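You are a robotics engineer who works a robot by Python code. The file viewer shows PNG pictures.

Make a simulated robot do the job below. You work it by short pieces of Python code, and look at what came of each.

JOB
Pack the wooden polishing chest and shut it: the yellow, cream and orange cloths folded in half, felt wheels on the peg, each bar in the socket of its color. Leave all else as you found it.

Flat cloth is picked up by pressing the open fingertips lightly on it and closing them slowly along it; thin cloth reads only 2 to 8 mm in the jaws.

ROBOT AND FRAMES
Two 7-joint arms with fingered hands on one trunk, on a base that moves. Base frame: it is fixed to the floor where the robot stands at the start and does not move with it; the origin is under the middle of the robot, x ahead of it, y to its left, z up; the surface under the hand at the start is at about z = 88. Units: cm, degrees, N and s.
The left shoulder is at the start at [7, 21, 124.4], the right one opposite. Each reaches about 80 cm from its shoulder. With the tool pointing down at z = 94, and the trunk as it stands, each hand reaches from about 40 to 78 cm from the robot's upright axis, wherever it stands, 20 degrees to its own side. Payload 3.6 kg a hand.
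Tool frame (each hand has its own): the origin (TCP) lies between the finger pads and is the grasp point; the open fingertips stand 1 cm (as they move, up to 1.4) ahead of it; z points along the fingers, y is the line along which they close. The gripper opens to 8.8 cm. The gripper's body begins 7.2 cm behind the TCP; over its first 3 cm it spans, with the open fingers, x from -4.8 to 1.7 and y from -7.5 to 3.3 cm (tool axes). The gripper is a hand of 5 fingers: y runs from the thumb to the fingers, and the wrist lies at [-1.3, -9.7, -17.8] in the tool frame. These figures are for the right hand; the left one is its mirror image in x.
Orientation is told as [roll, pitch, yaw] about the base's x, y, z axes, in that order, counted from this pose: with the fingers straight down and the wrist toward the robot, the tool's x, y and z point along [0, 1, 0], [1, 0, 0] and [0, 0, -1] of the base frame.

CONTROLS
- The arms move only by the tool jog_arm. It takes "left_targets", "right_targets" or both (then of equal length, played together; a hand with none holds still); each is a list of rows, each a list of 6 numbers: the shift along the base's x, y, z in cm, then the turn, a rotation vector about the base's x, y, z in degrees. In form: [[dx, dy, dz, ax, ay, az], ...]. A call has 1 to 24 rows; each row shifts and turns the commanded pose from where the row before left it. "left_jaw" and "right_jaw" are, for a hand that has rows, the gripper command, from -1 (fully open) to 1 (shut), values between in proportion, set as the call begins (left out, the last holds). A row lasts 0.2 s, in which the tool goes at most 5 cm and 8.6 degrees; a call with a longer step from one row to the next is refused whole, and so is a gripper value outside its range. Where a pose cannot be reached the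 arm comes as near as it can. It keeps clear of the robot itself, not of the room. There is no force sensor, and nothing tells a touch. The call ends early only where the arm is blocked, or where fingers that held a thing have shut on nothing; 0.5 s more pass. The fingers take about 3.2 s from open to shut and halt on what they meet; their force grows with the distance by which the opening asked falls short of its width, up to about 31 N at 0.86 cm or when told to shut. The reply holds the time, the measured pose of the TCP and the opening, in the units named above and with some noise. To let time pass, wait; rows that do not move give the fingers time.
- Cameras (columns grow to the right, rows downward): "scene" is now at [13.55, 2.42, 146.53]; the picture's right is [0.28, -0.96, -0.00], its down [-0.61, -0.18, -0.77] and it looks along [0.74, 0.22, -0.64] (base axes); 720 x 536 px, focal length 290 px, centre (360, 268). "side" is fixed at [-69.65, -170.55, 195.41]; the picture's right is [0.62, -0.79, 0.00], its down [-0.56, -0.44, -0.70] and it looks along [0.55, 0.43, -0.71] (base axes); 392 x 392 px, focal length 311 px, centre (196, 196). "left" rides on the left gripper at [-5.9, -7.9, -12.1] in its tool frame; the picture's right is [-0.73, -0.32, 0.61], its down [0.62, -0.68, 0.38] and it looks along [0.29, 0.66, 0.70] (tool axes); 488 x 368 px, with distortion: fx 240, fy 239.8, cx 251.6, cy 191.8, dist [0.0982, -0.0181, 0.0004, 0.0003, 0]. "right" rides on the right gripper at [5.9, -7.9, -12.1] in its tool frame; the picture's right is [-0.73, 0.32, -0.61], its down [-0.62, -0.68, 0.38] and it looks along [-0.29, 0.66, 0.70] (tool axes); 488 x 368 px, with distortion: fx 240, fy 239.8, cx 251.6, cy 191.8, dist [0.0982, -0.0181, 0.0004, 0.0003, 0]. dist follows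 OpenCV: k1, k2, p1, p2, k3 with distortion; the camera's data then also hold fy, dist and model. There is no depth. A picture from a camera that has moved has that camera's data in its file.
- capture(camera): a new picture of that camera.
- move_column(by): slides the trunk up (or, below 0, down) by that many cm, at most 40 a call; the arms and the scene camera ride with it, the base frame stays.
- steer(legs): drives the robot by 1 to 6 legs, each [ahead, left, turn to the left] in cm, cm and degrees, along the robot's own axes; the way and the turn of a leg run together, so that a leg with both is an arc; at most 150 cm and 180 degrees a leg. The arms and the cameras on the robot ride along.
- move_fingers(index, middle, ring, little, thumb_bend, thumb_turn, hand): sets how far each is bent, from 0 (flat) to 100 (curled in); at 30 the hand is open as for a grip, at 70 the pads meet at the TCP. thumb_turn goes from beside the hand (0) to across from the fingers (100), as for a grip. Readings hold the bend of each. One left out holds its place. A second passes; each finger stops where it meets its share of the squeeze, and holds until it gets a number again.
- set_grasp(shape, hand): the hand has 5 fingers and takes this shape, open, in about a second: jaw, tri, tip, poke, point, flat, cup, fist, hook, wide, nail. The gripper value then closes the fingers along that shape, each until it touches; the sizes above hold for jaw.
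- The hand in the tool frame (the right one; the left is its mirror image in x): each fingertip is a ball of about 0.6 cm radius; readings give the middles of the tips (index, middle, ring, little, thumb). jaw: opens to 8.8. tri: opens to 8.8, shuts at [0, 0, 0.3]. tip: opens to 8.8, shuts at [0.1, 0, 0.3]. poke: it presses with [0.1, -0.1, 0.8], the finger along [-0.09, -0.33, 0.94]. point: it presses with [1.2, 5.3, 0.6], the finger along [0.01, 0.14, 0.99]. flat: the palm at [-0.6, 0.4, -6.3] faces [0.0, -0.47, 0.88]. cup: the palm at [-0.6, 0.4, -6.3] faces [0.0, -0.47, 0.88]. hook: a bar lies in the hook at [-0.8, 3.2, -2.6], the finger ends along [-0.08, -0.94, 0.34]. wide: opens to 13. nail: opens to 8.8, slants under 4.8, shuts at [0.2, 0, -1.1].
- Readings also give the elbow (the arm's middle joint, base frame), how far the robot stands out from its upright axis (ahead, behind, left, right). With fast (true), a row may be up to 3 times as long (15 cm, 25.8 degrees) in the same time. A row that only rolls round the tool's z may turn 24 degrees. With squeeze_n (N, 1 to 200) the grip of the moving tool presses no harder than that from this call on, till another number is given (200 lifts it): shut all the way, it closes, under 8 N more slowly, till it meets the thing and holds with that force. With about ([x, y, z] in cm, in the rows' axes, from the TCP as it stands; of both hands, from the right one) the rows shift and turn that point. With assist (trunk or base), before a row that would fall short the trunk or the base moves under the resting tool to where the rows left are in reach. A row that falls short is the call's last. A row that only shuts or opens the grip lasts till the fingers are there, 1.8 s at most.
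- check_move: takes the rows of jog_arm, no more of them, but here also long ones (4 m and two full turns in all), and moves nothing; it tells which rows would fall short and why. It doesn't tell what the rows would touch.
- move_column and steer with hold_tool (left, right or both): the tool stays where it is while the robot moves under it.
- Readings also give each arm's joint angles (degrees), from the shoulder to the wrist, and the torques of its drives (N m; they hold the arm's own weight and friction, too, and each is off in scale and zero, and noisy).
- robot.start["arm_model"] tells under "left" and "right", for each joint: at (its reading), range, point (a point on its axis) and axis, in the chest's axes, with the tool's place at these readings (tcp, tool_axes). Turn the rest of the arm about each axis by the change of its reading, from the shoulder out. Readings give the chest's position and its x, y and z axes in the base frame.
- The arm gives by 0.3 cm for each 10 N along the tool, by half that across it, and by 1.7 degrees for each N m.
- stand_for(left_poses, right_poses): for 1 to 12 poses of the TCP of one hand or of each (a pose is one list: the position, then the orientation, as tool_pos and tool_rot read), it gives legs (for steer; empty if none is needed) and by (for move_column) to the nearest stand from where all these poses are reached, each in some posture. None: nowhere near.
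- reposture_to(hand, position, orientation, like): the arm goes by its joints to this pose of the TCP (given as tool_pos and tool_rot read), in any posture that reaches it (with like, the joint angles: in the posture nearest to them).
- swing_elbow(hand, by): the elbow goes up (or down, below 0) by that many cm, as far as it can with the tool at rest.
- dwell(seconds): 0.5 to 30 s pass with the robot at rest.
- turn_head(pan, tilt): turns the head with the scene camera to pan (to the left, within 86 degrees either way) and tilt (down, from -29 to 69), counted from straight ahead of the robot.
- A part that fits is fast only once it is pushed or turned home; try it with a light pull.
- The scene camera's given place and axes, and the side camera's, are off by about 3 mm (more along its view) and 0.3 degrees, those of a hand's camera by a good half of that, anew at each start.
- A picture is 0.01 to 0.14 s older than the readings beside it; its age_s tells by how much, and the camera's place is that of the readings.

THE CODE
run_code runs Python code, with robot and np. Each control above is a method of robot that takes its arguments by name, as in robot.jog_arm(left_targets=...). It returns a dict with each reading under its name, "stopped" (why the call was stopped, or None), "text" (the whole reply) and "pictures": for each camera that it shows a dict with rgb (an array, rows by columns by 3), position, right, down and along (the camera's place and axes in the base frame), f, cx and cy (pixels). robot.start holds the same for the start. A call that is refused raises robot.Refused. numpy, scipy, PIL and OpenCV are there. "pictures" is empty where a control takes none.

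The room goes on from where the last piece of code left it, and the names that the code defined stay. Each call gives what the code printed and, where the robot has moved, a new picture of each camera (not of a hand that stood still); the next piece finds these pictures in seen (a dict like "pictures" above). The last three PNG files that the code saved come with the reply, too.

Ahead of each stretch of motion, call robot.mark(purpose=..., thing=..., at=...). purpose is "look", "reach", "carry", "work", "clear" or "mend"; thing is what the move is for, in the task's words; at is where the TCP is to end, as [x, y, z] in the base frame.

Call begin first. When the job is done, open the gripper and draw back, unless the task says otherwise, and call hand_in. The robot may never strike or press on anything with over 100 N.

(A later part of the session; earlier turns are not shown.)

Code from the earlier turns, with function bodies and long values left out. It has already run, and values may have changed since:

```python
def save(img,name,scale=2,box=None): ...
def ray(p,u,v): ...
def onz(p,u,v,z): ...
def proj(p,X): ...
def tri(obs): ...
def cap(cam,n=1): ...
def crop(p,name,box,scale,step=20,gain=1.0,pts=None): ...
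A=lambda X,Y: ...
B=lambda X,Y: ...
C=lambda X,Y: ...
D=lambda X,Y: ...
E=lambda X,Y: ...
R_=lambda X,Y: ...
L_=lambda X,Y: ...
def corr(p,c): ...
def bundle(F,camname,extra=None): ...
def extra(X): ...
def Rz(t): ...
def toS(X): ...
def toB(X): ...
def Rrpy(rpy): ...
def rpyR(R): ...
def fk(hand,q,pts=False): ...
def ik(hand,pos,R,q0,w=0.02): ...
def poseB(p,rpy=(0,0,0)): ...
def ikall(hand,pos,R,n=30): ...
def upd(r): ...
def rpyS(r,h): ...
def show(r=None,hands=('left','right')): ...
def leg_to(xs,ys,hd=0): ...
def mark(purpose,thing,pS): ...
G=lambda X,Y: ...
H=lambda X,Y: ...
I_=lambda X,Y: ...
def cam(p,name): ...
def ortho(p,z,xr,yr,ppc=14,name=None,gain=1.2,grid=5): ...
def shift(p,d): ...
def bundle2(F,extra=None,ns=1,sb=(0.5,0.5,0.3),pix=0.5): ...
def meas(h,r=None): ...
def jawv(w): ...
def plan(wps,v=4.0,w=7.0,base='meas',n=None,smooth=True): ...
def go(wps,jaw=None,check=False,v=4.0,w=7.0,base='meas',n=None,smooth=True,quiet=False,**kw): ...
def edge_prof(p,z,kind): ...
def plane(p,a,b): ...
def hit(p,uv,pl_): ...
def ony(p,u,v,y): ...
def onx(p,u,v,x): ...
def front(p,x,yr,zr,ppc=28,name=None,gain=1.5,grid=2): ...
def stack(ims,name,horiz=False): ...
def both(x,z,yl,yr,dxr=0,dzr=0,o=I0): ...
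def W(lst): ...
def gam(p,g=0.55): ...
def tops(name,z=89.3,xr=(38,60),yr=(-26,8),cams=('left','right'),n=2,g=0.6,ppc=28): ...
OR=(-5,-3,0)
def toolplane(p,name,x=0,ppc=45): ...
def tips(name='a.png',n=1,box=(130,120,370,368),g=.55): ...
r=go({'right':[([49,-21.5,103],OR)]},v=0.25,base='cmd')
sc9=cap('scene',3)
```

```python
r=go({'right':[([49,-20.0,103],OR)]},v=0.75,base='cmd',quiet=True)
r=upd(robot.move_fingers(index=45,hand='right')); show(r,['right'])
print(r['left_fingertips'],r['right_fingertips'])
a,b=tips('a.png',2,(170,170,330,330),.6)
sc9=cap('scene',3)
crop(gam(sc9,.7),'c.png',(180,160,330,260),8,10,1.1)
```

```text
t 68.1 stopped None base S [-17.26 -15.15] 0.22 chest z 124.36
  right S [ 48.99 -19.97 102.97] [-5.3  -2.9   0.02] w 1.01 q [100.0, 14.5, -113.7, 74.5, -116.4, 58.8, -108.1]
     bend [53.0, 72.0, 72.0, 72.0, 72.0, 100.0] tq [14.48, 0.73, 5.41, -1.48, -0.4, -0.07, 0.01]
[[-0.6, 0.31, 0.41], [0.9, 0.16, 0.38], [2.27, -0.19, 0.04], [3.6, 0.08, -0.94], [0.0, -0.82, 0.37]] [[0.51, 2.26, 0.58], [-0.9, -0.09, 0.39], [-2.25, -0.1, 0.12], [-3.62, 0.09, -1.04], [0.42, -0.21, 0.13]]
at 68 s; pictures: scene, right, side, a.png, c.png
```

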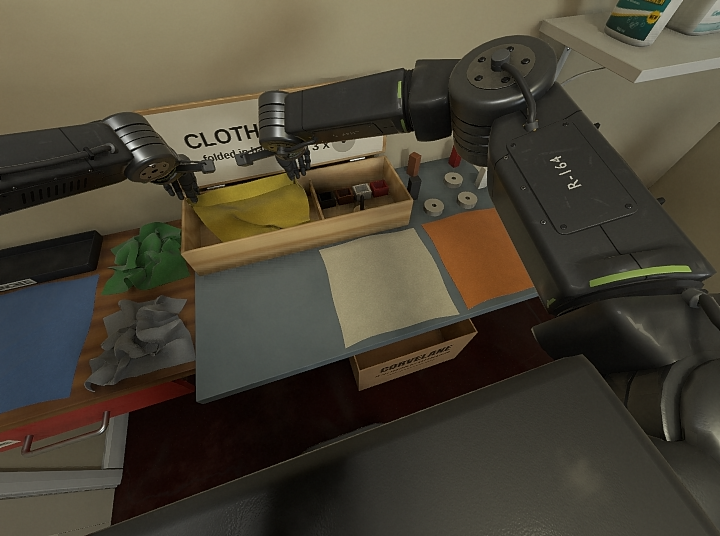

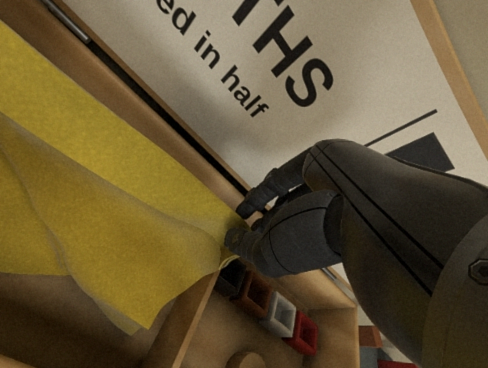

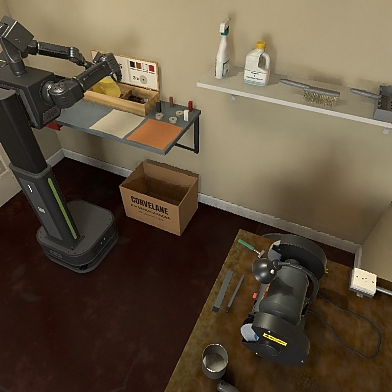

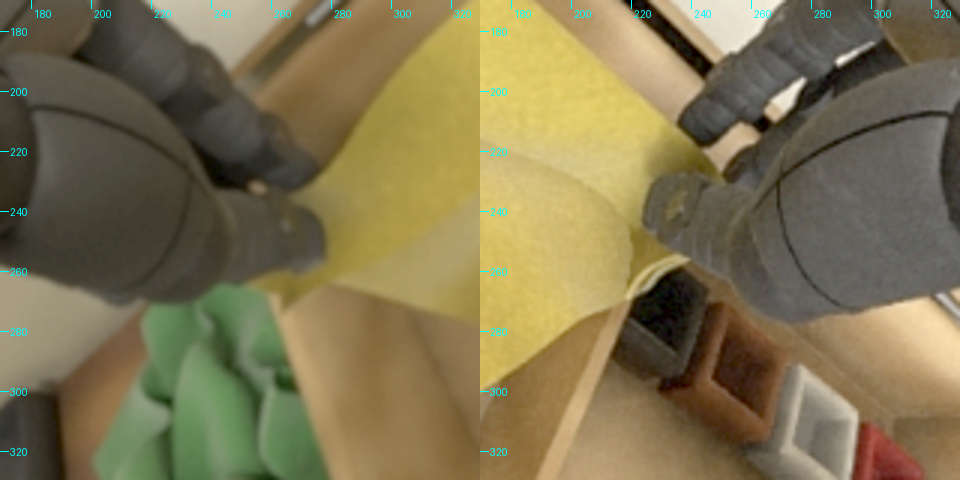

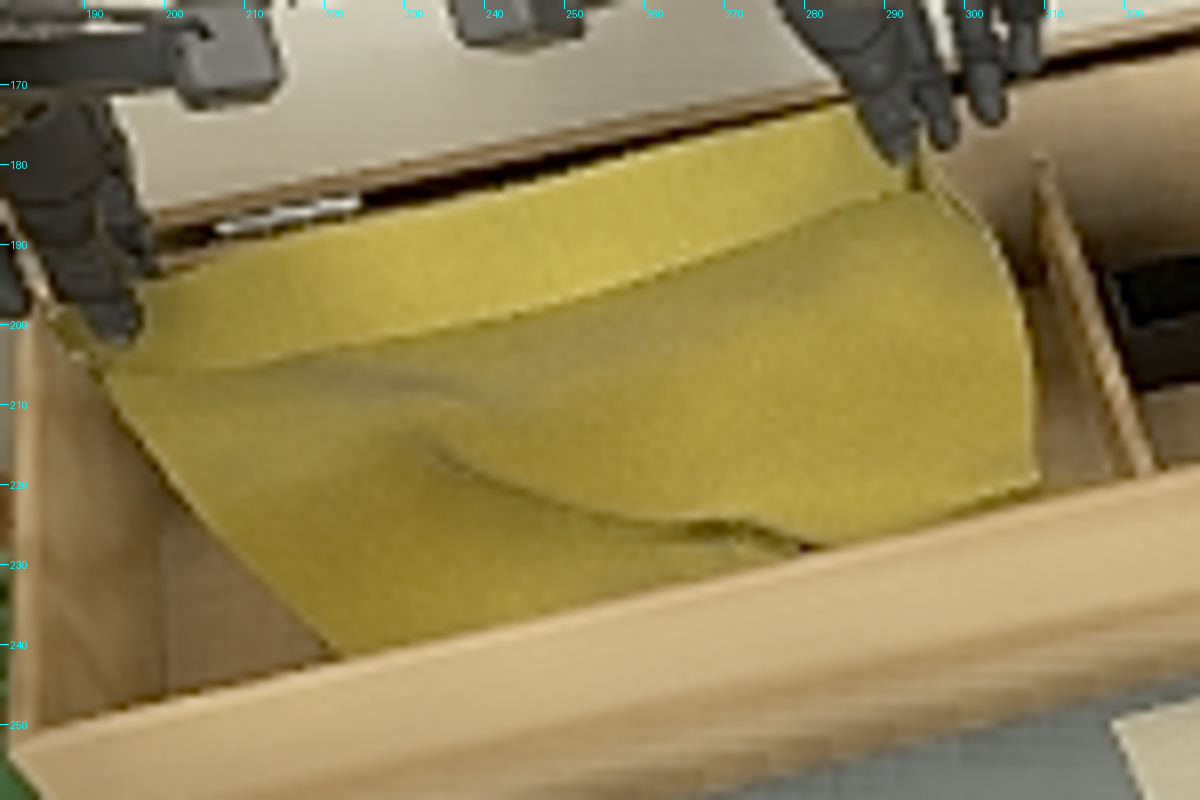

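```python
r=upd(robot.move_fingers(index=74,hand='right')); print(r['right_fingertips'],r['right_bend'])
mark('mend','yellow cloth',[47,-19.6,114])
wp={'left':[([47.0,0.8,114.5],(3,0,0))],'right':[([47.0,-19.6,114.5],(-3,0,0))]}
r=go(wp,v=1.8)
print(r['left_fingertips'],r['right_fingertips'])
sc9=cap('scene',3); sd9=cap('side',3)
crop(gam(sc9,.7),'c.png',(150,110,330,260),6,10,1.1)
crop(sd9,'b.png',(70,50,140,110),14,5,1.2)
```

```text
[[0.6, 1.09, 0.45], [-0.9, -0.09, 0.39], [-2.25, -0.1, 0.12], [-3.62, 0.09, -1.04], [0.42, -0.21, 0.13]] [65.0, 72.0, 72.0, 72.0, 72.0, 100.0]
t 71.7 stopped None base S [-17.26 -15.15] 0.22 chest z 124.33
  left S [ 47.01   0.8  114.51] [3.1  0.   0.22] w 0.0 q [112.6, 33.3, -109.5, 84.6, 77.4, -64.0, 55.3]
     bend [69.0, 71.0, 72.0, 72.0, 70.0, 100.0] tq [9.75, -1.11, 4.77, -1.97, -0.33, 0.12, -0.07]
  right S [ 46.96 -19.56 114.58] [-3.1   0.    0.02] w 0.0 q [110.3, 17.3, -106.3, 76.8, -103.2, 68.2, -116.9]
     bend [65.0, 72.0, 72.0, 72.0, 72.0, 100.0] tq [13.49, 0.63, 5.83, -1.84, -0.41, -0.09, 0.02]
[[-0.6, 0.31, 0.41], [0.9, 0.16, 0.38], [2.27, -0.19, 0.04], [3.6, 0.08, -0.94], [0.0, -0.82, 0.37]] [[0.65, 1.08, 0.42], [-0.9, -0.09, 0.39], [-2.25, -0.1, 0.12], [-3.63, 0.04, -0.97], [0.41, -0.29, 0.13]]
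at 74 s; pictures: scene, right, left, side, c.png, b.png
```

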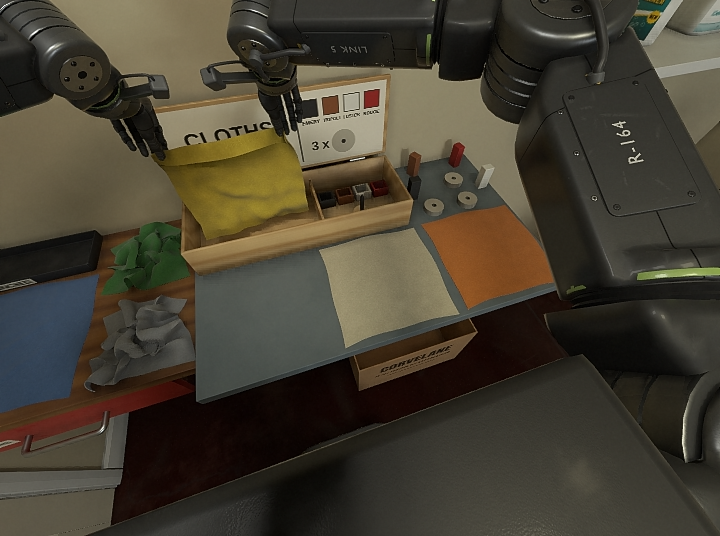

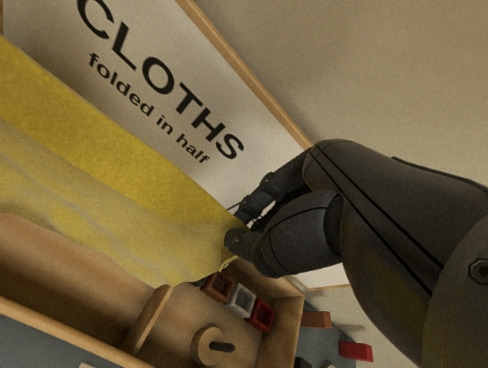

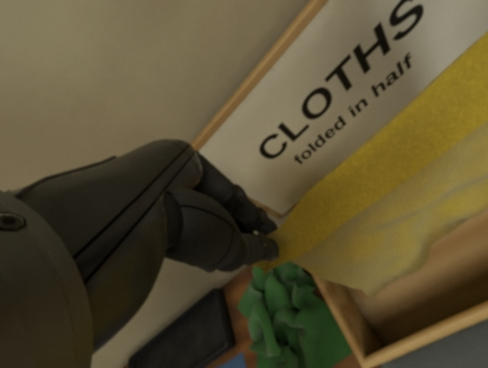

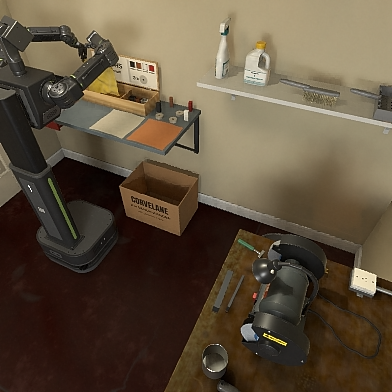

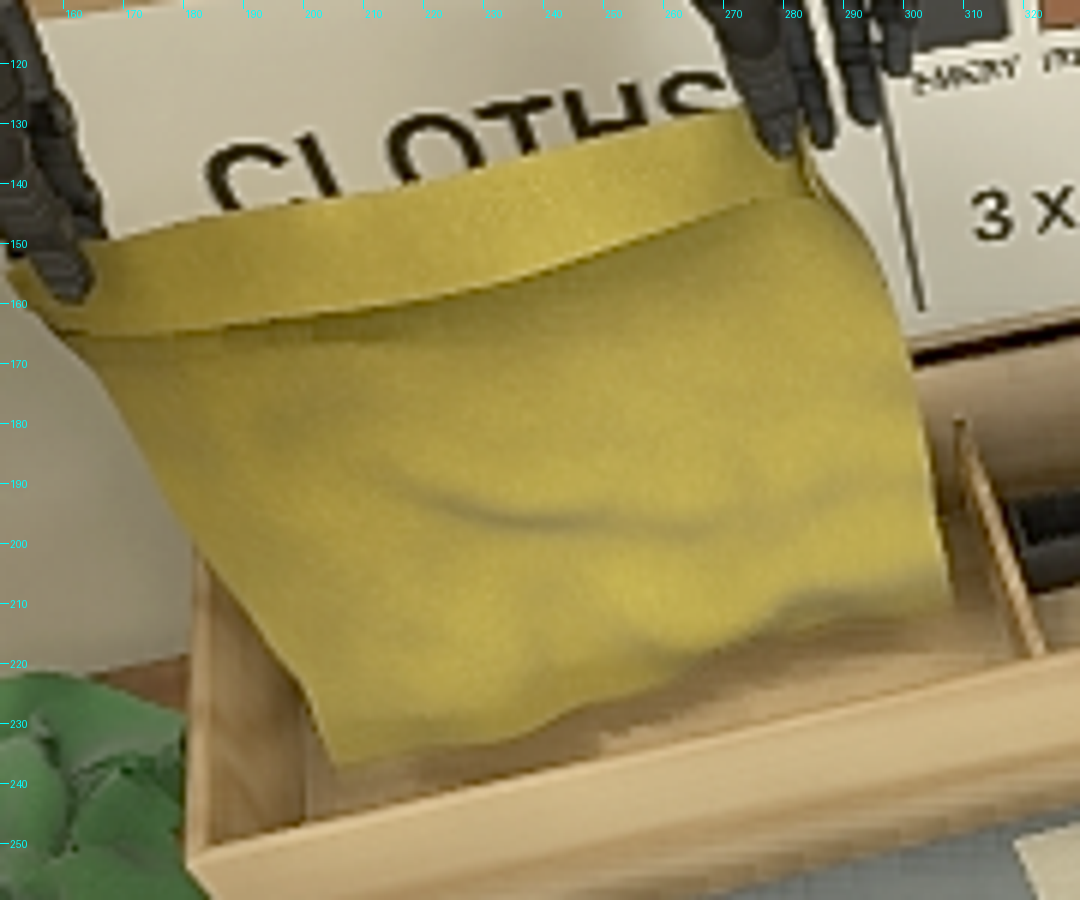

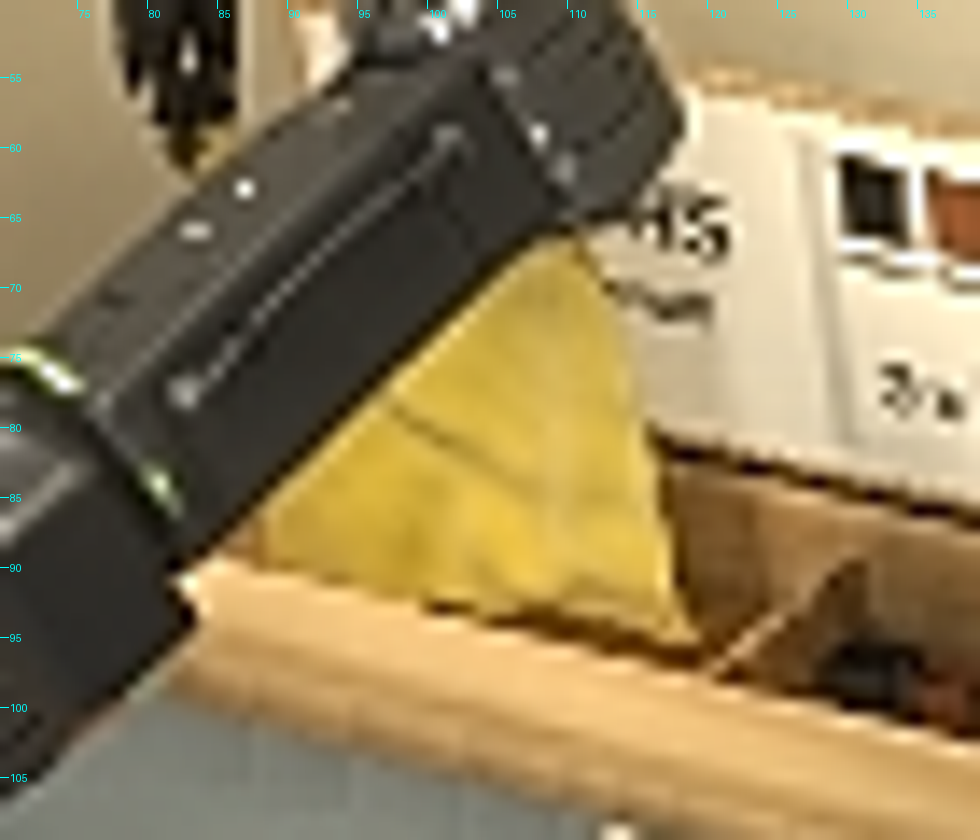

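```python
rh9=cap('right',3); lh9=cap('left',3); sc9=cap('scene',3)
crop(gam(rh9,.6),'a.png',(0,140,260,330),4.5,10,1.2)
crop(gam(lh9,.6),'b.png',(260,140,488,330),4.5,10,1.2)
front(cam(sc9,'scene'),46.8,(-26,8),(86,118),26,'c.png')
for n,o in {'BL':[(cam(sc9,'scene'),205.5,237.5),(cam(lh9,'left'),367,293)],'BR':[(cam(sc9,'scene'),308.5,211),(cam(sd9,'side'),119,95)]}.items():
    X,e=tri(o); print(n,toS(X),e)
```

```text
BL [45.77  2.23 93.83] [array([ 0.2, -0. ]), array([-0.2,  0.2])]
BR [ 46.48 -21.57  94.53] [array([ 0., -1.]), array([-0.2,  0.4])]
at 74 s; pictures: a.png, b.png, c.png
```

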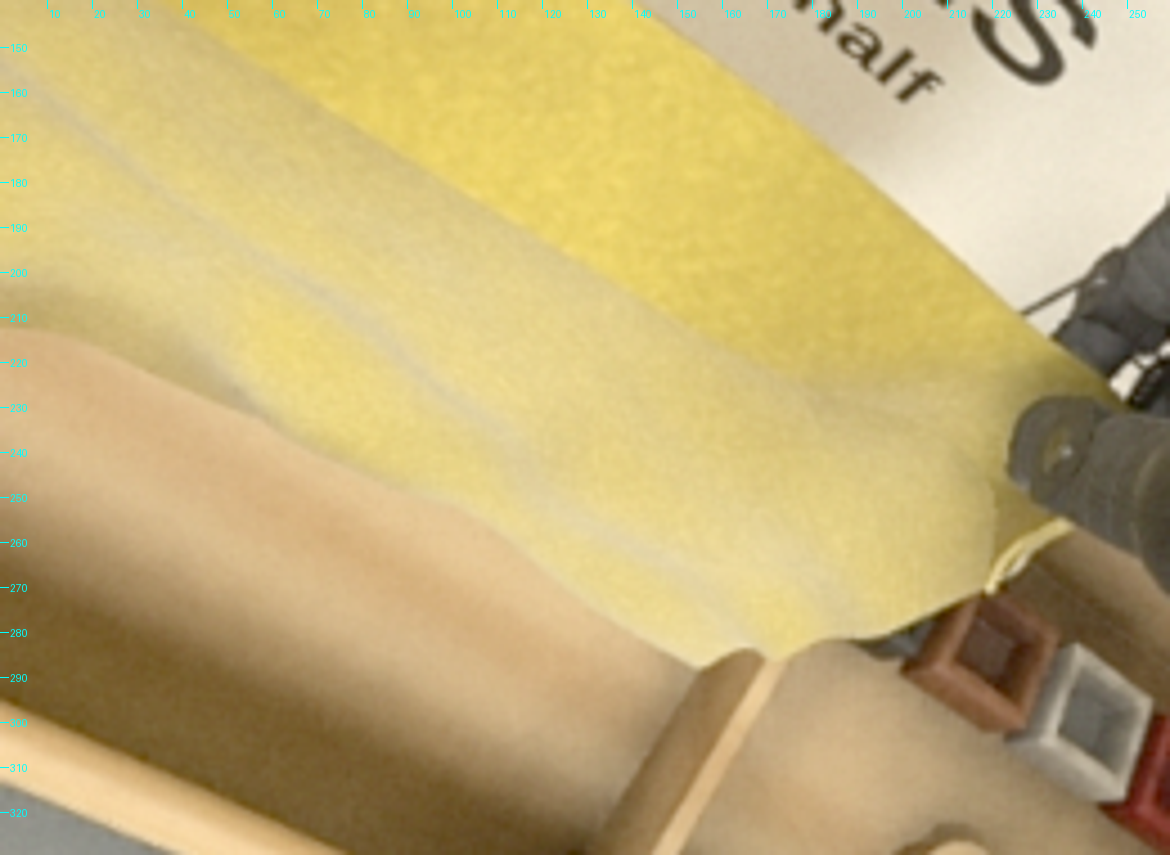

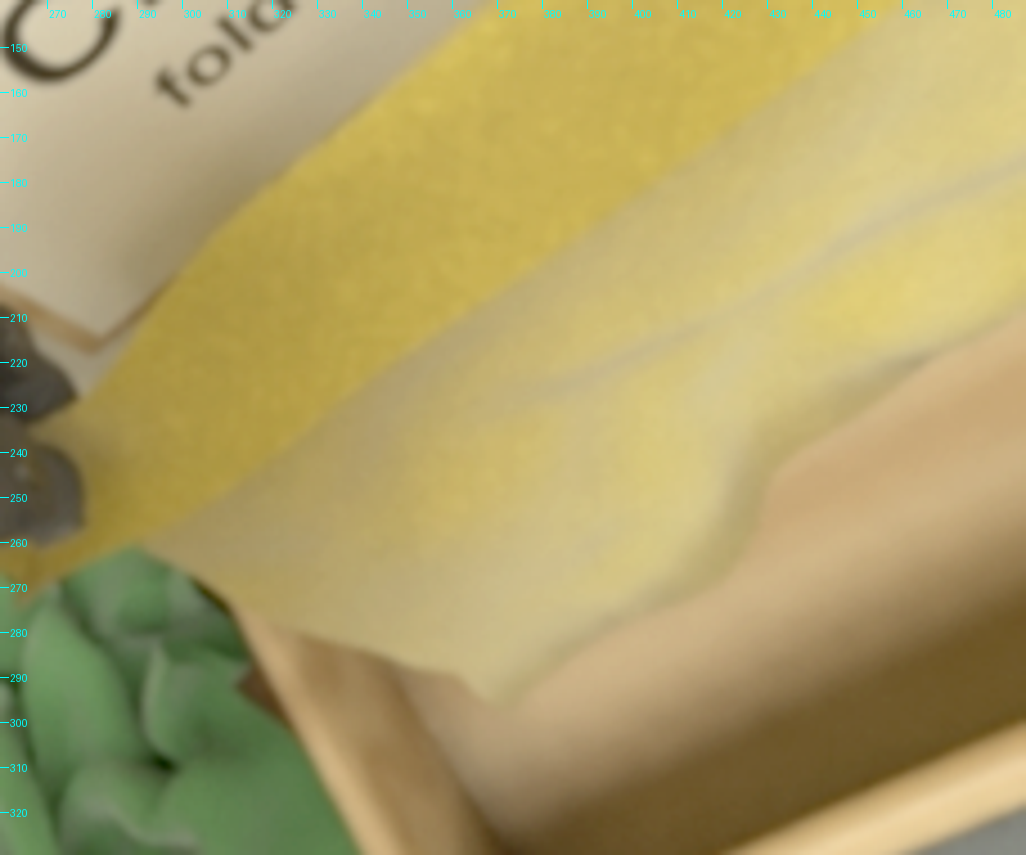

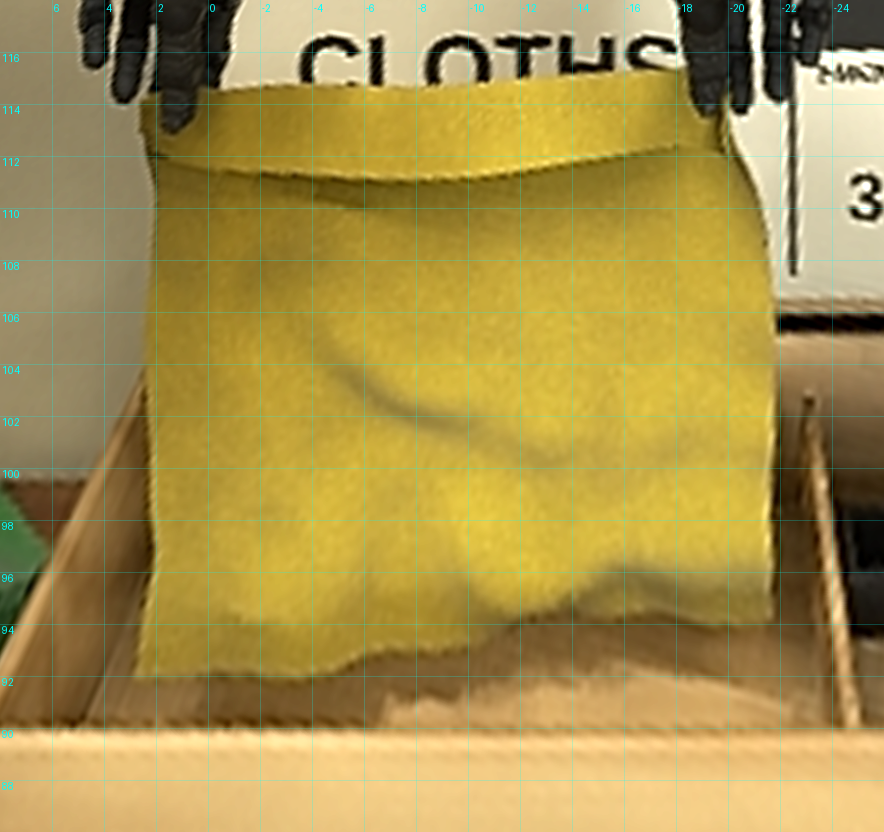

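```python
mark('work','yellow cloth',[53.4,-19.4,99.5])
def two(x,z,yl,yr,roll=4,pitch=0,dzr=0,dxr=0): return ([x,yl,z],(roll,pitch,0)),([x+dxr,yr,z+dzr],(-roll,pitch,0))
wp=W([two(43.3,110.6,0.9,-19.4,3,0,-0.4),two(43.8,109.2,0.9,-19.4,3,0,-0.6),two(46.8,107.6,0.9,-19.4,3,0,-0.6),two(50.3,104.2,0.9,-19.4,4,0,-0.5),two(53.4,99.8,0.9,-19.4,4,0,-0.3)])
r=go(wp,n=[5,2,3,4,4])
print(r['left_fingertips'],r['right_fingertips'])
v8=tops('c.png',z=88.95)
```

```text
t 77.8 stopped None base S [-17.26 -15.15] 0.22 chest z 124.41
  left S [53.39  0.93 99.74] [ 3.7   0.3  -0.18] w 0.0 q [94.1, 22.9, -112.3, 62.0, 71.6, -48.7, 51.0]
     bend [69.0, 71.0, 72.0, 72.0, 70.0, 100.0] tq [12.01, 0.36, 3.62, -0.88, -0.39, 0.22, 0.06]
  right S [ 53.45 -19.44  99.42] [-3.6  -0.3   0.02] w 0.0 q [91.6, 6.5, -110.8, 51.5, -109.9, 52.8, -122.6]
     bend [65.0, 72.0, 72.0, 72.0, 72.0, 100.0] tq [15.8, 1.12, 4.17, -1.05, -0.37, -0.24, 0.03]
[[-0.6, 0.31, 0.41], [0.9, 0.16, 0.38], [2.27, -0.19, 0.04], [3.6, 0.08, -0.94], [0.0, -0.82, 0.37]] [[0.65, 1.08, 0.42], [-0.9, -0.09, 0.39], [-2.25, -0.1, 0.12], [-3.64, 0.13, -0.92], [0.41, -0.29, 0.13]]
at 78 s; pictures: scene, right, left, side, c.png
```

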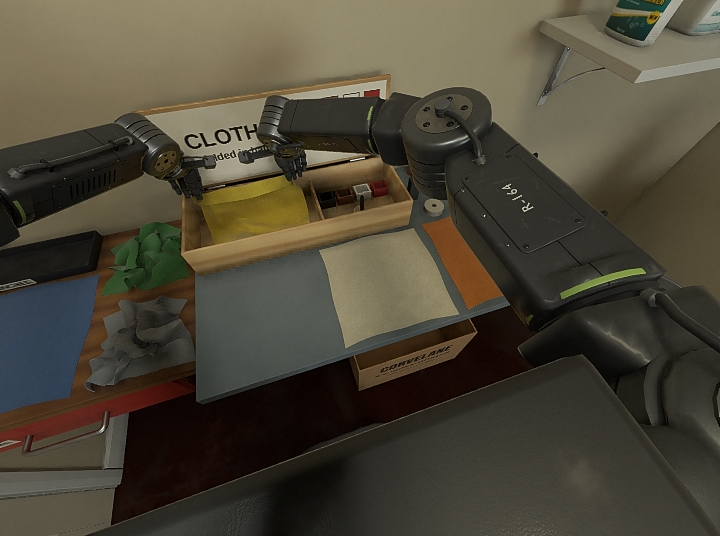

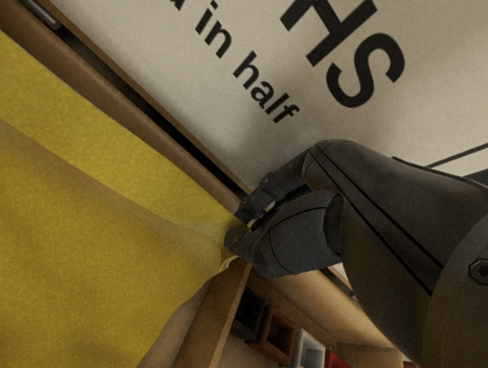

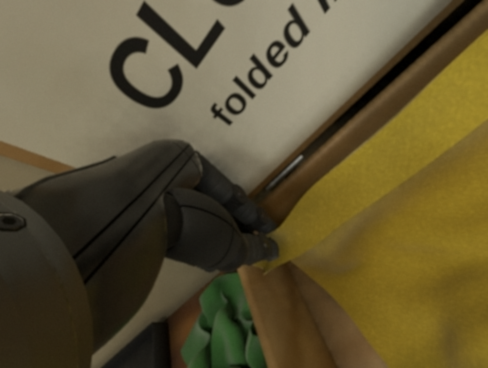

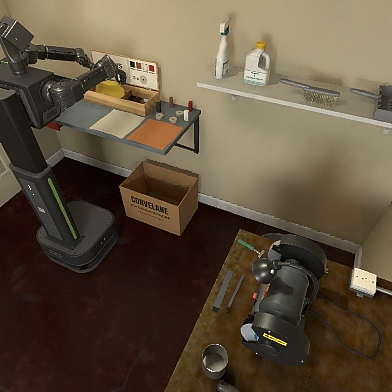

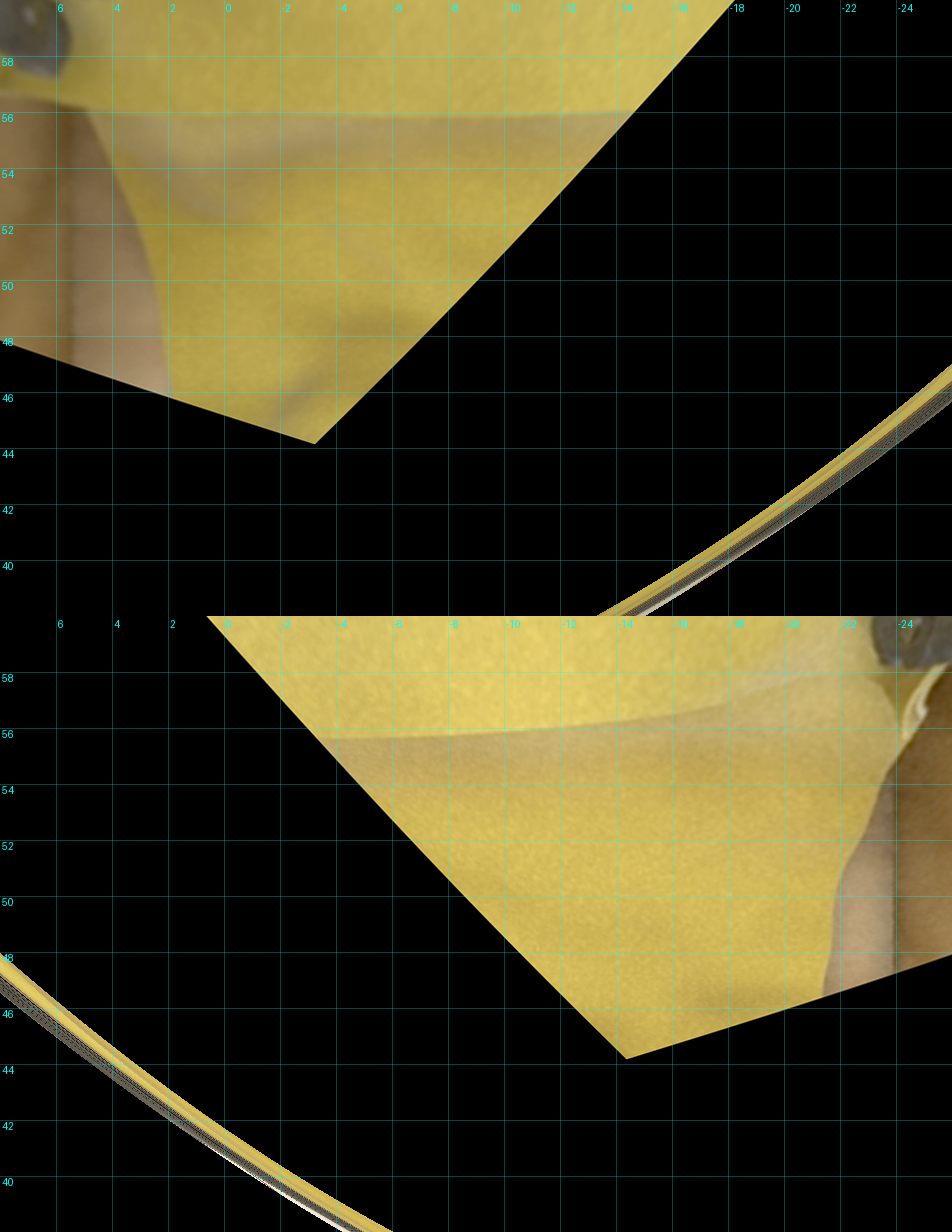

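```python
mark('work','yellow cloth',[46.3,-19.3,91])
wp=W([two(53.0,96.8,0.8,-19.3,5,0,0),two(49.5,95.3,0.7,-19.3,5,0,0)])
r=go(wp,n=[3,4])
v8=tops('c.png',z=88.95)
```

```text
t 80.1 stopped None base S [-17.26 -15.15] 0.22 chest z 124.33
  left S [49.49  0.69 95.32] [ 5.1  -0.1  -0.08] w 0.0 q [93.3, 26.3, -117.3, 74.3, 60.6, -48.2, 65.9]
     bend [69.0, 71.0, 72.0, 72.0, 70.0, 100.0] tq [11.08, -0.34, 4.01, -1.32, -0.28, 0.05, -0.11]
  right S [ 49.49 -19.3   95.32] [-5.1   0.2  -0.08] w 0.0 q [91.0, 10.0, -115.0, 64.5, -117.6, 54.0, -109.7]
     bend [65.0, 72.0, 72.0, 72.0, 72.0, 100.0] tq [14.67, 0.63, 5.06, -1.43, -0.28, -0.02, -0.02]
at 80 s; pictures: scene, right, left, side, c.png
```

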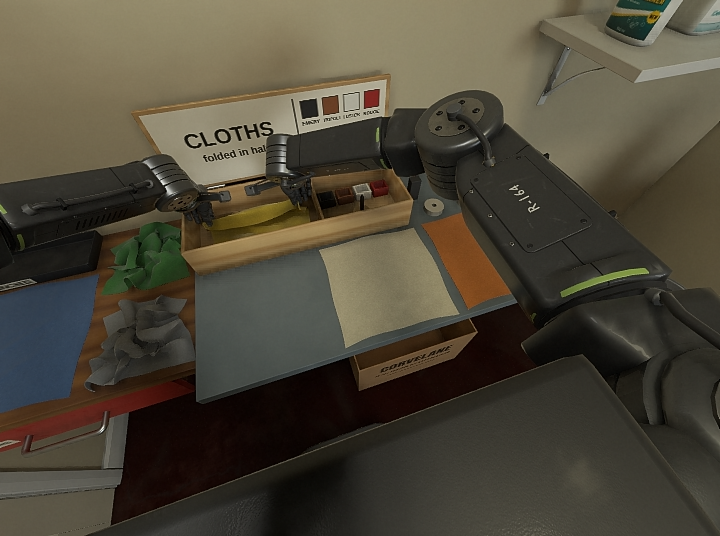

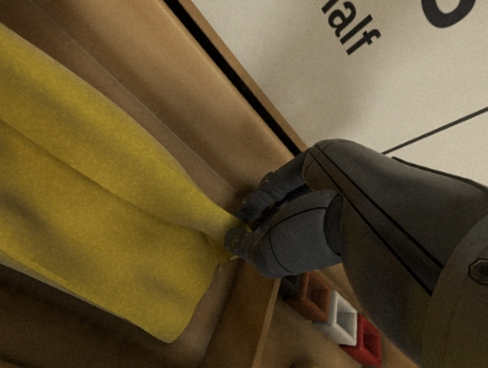

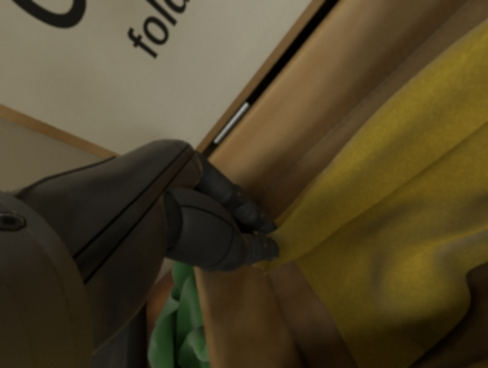

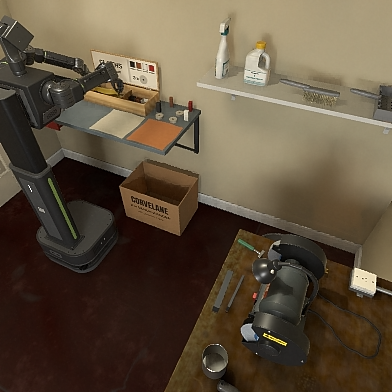

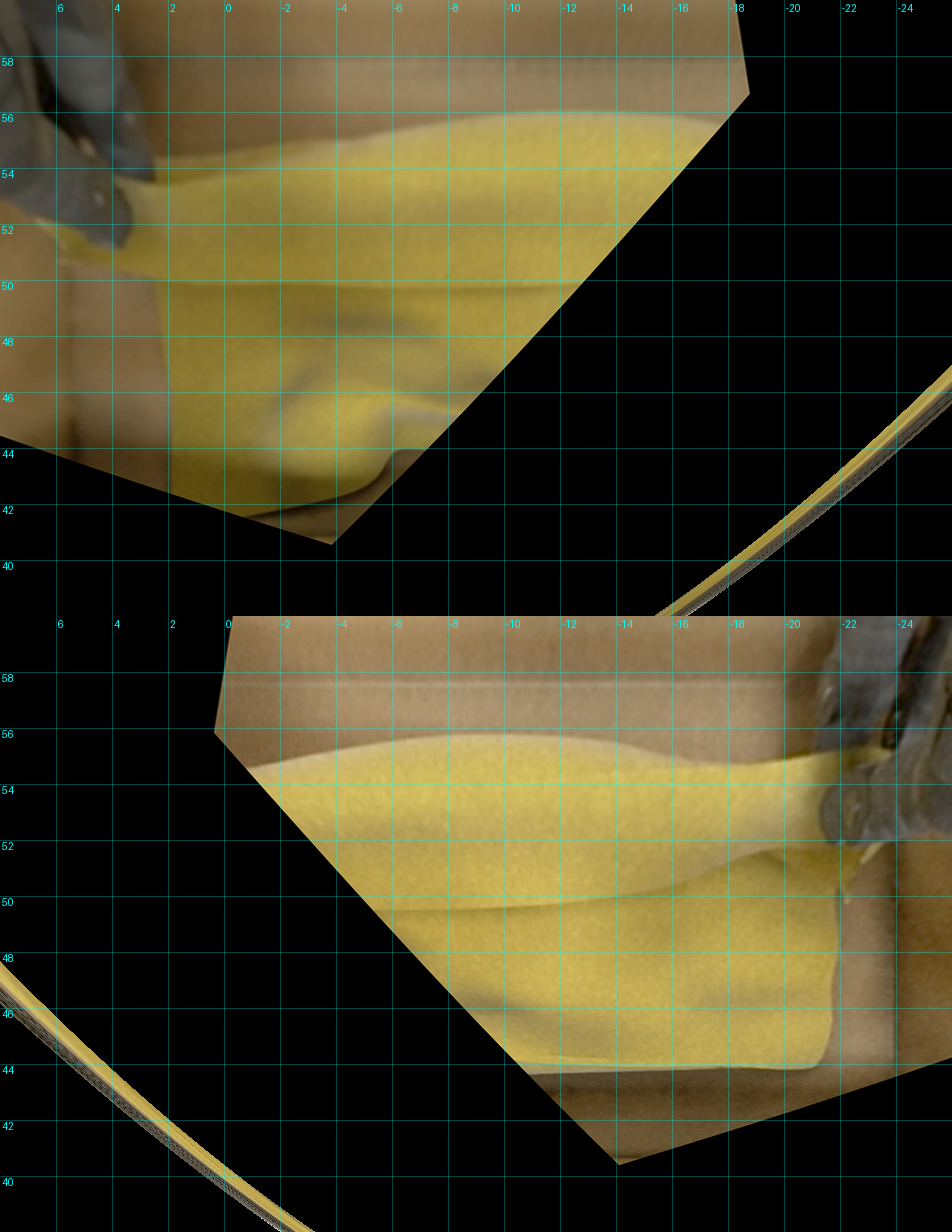

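```python
rh9=cap('right',4); lh9=cap('left',4)
crop(gam(rh9,.6),'a.png',(0,170,260,368),5,10,1.2)
crop(gam(lh9,.6),'b.png',(260,170,488,368),5,10,1.2)
```

```text
at 80 s; pictures: a.png, b.png
```

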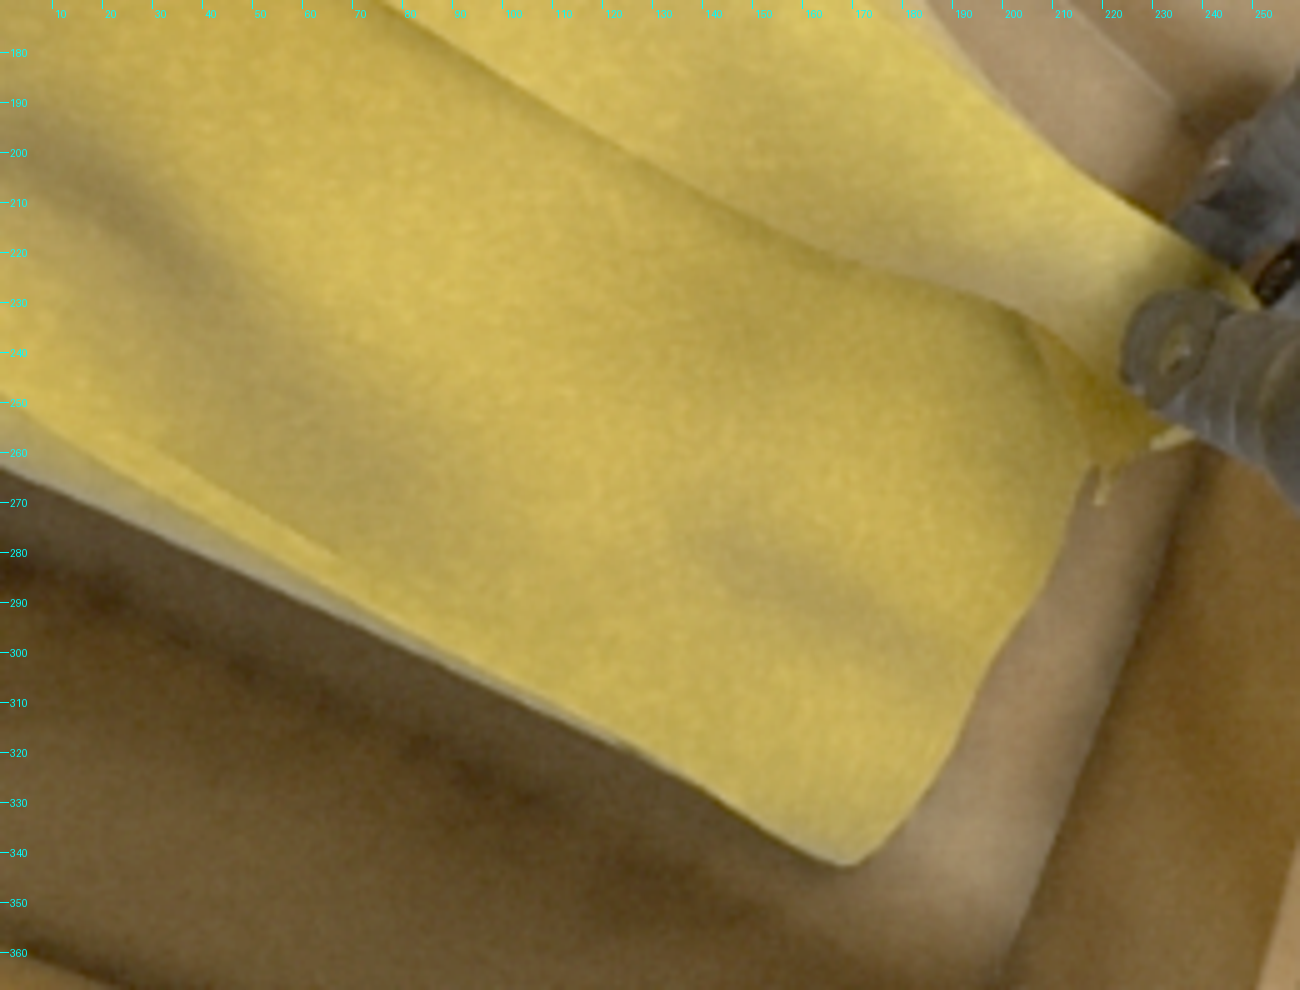

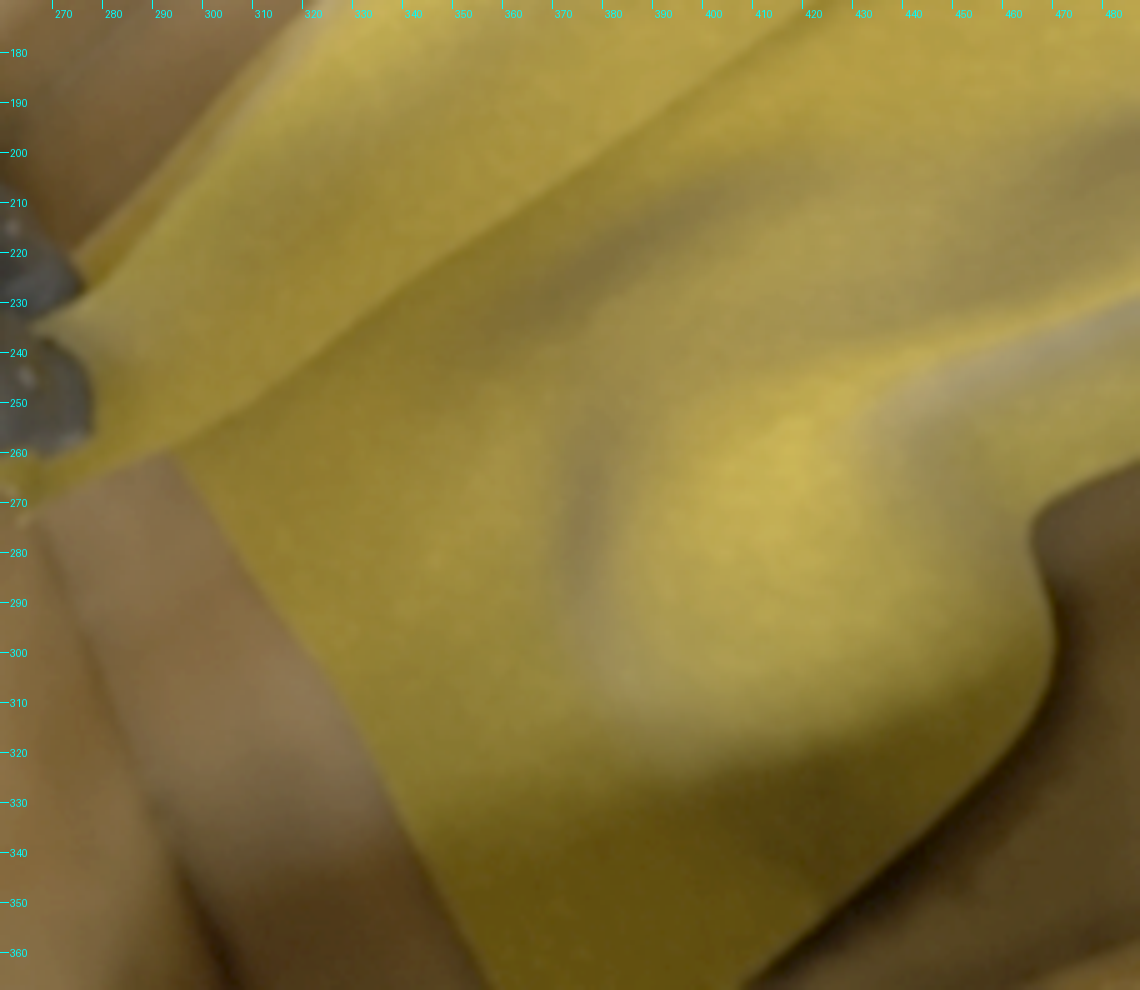

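```python
mark('mend','yellow cloth',[53.4,-19.4,105.8])
wp=W([two(53.0,99.5,0.9,-19.4,4,0,0),two(53.5,105.8,0.9,-19.4,4,0,0)])
r=go(wp,n=[3,5])
v8=tops('c.png',z=88.95)
```

```text
t 82.2 stopped None base S [-17.26 -15.15] 0.22 chest z 124.41
  left S [ 53.54   0.88 105.79] [ 3.9  -0.3   0.42] w 0.0 q [99.9, 23.6, -110.8, 63.7, 75.1, -53.8, 48.8]
     bend [69.0, 71.0, 72.0, 72.0, 70.0, 100.0] tq [11.61, -0.51, 4.18, -1.67, -0.25, 0.14, -0.08]
  right S [ 53.56 -19.39 105.8 ] [-4.   -0.4   0.02] w 0.0 q [97.5, 7.3, -108.2, 53.1, -106.1, 58.3, -126.2]
     bend [65.0, 72.0, 72.0, 72.0, 72.0, 100.0] tq [15.59, 0.34, 4.69, -1.67, -0.25, -0.14, -0.04]
at 82 s; pictures: scene, right, left, side, c.png
```

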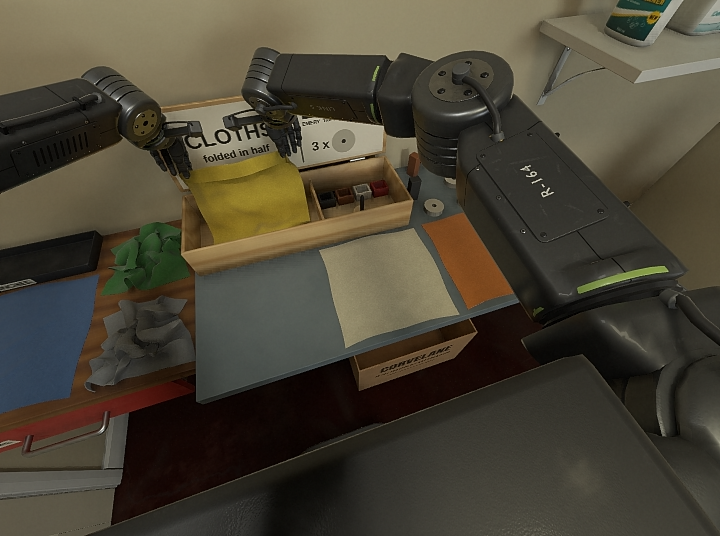

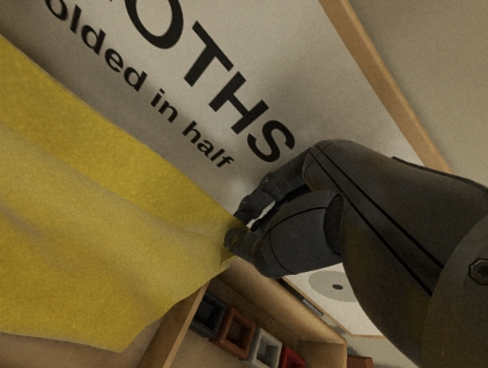

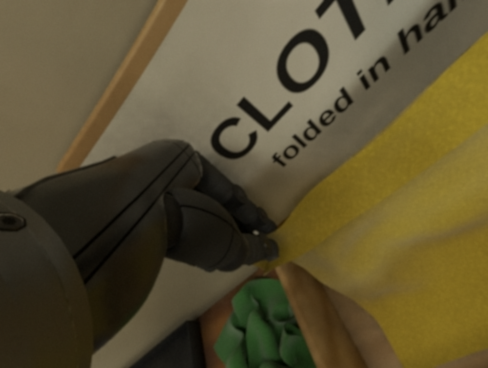

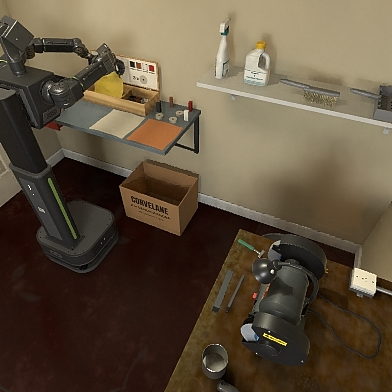

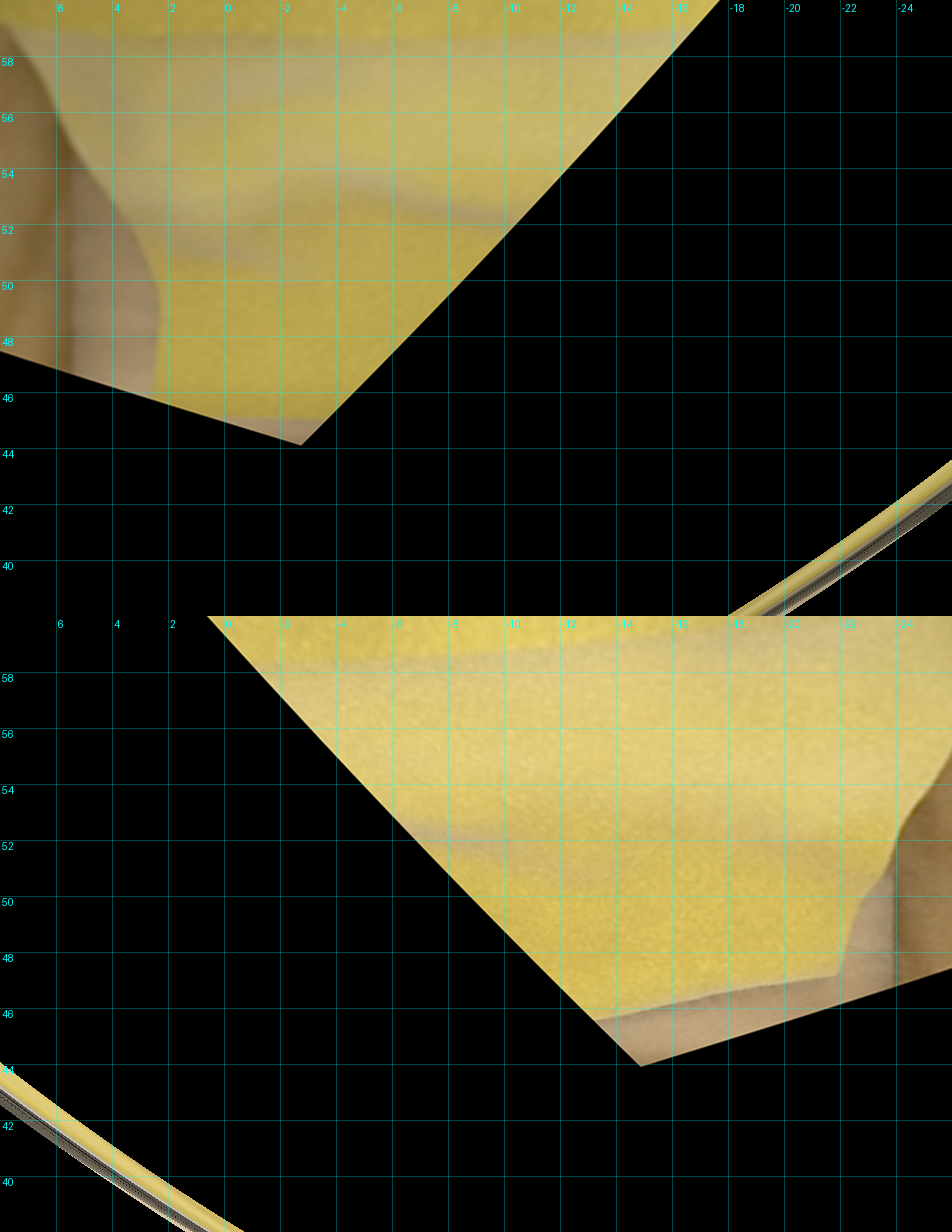

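```python
mark('mend','yellow cloth',[53.4,-19.3,99.5])
wp=W([two(50.5,110.6,0.9,-19.4,3,0,-0.4),two(42.0,110.8,0.9,-19.4,3,0,-0.9),two(41.7,110.0,0.9,-19.4,3,0,-0.9),two(41.7,109.6,0.9,-19.4,3,0,-0.9)])
r=go(wp,n=[3,6,2,2],quiet=True)
wp=W([two(46.0,108.7,0.9,-19.4,3,0,-0.9),two(48.6,107.6,0.9,-19.4,3,0,-0.9),two(50.8,106.0,0.9,-19.4,3,0,-0.9),two(53.4,102.0,0.9,-19.4,4,0,-0.7)])
r=go(wp,n=[4,3,2,4],base='cmd')
v8=tops('c.png',z=88.95)
```

```text
t 89.1 stopped None base S [-17.26 -15.15] 0.22 chest z 124.35
  left S [ 53.32   0.9  102.02] [ 3.9   0.4  -0.28] w 0.0 q [96.5, 23.3, -111.8, 63.1, 73.2, -50.9, 49.9]
     bend [69.0, 71.0, 72.0, 72.0, 70.0, 100.0] tq [11.25, -0.47, 3.84, -1.64, -0.29, 0.27, -0.12]
  right S [ 53.36 -19.42 101.34] [-4.4   0.1   0.02] w 0.0 q [94.0, 6.4, -111.0, 52.0, -107.7, 54.9, -124.1]
     bend [65.0, 72.0, 72.0, 72.0, 72.0, 100.0] tq [15.42, 0.42, 4.71, -1.57, -0.26, -0.11, -0.01]
at 89 s; pictures: scene, right, left, side, c.png
```

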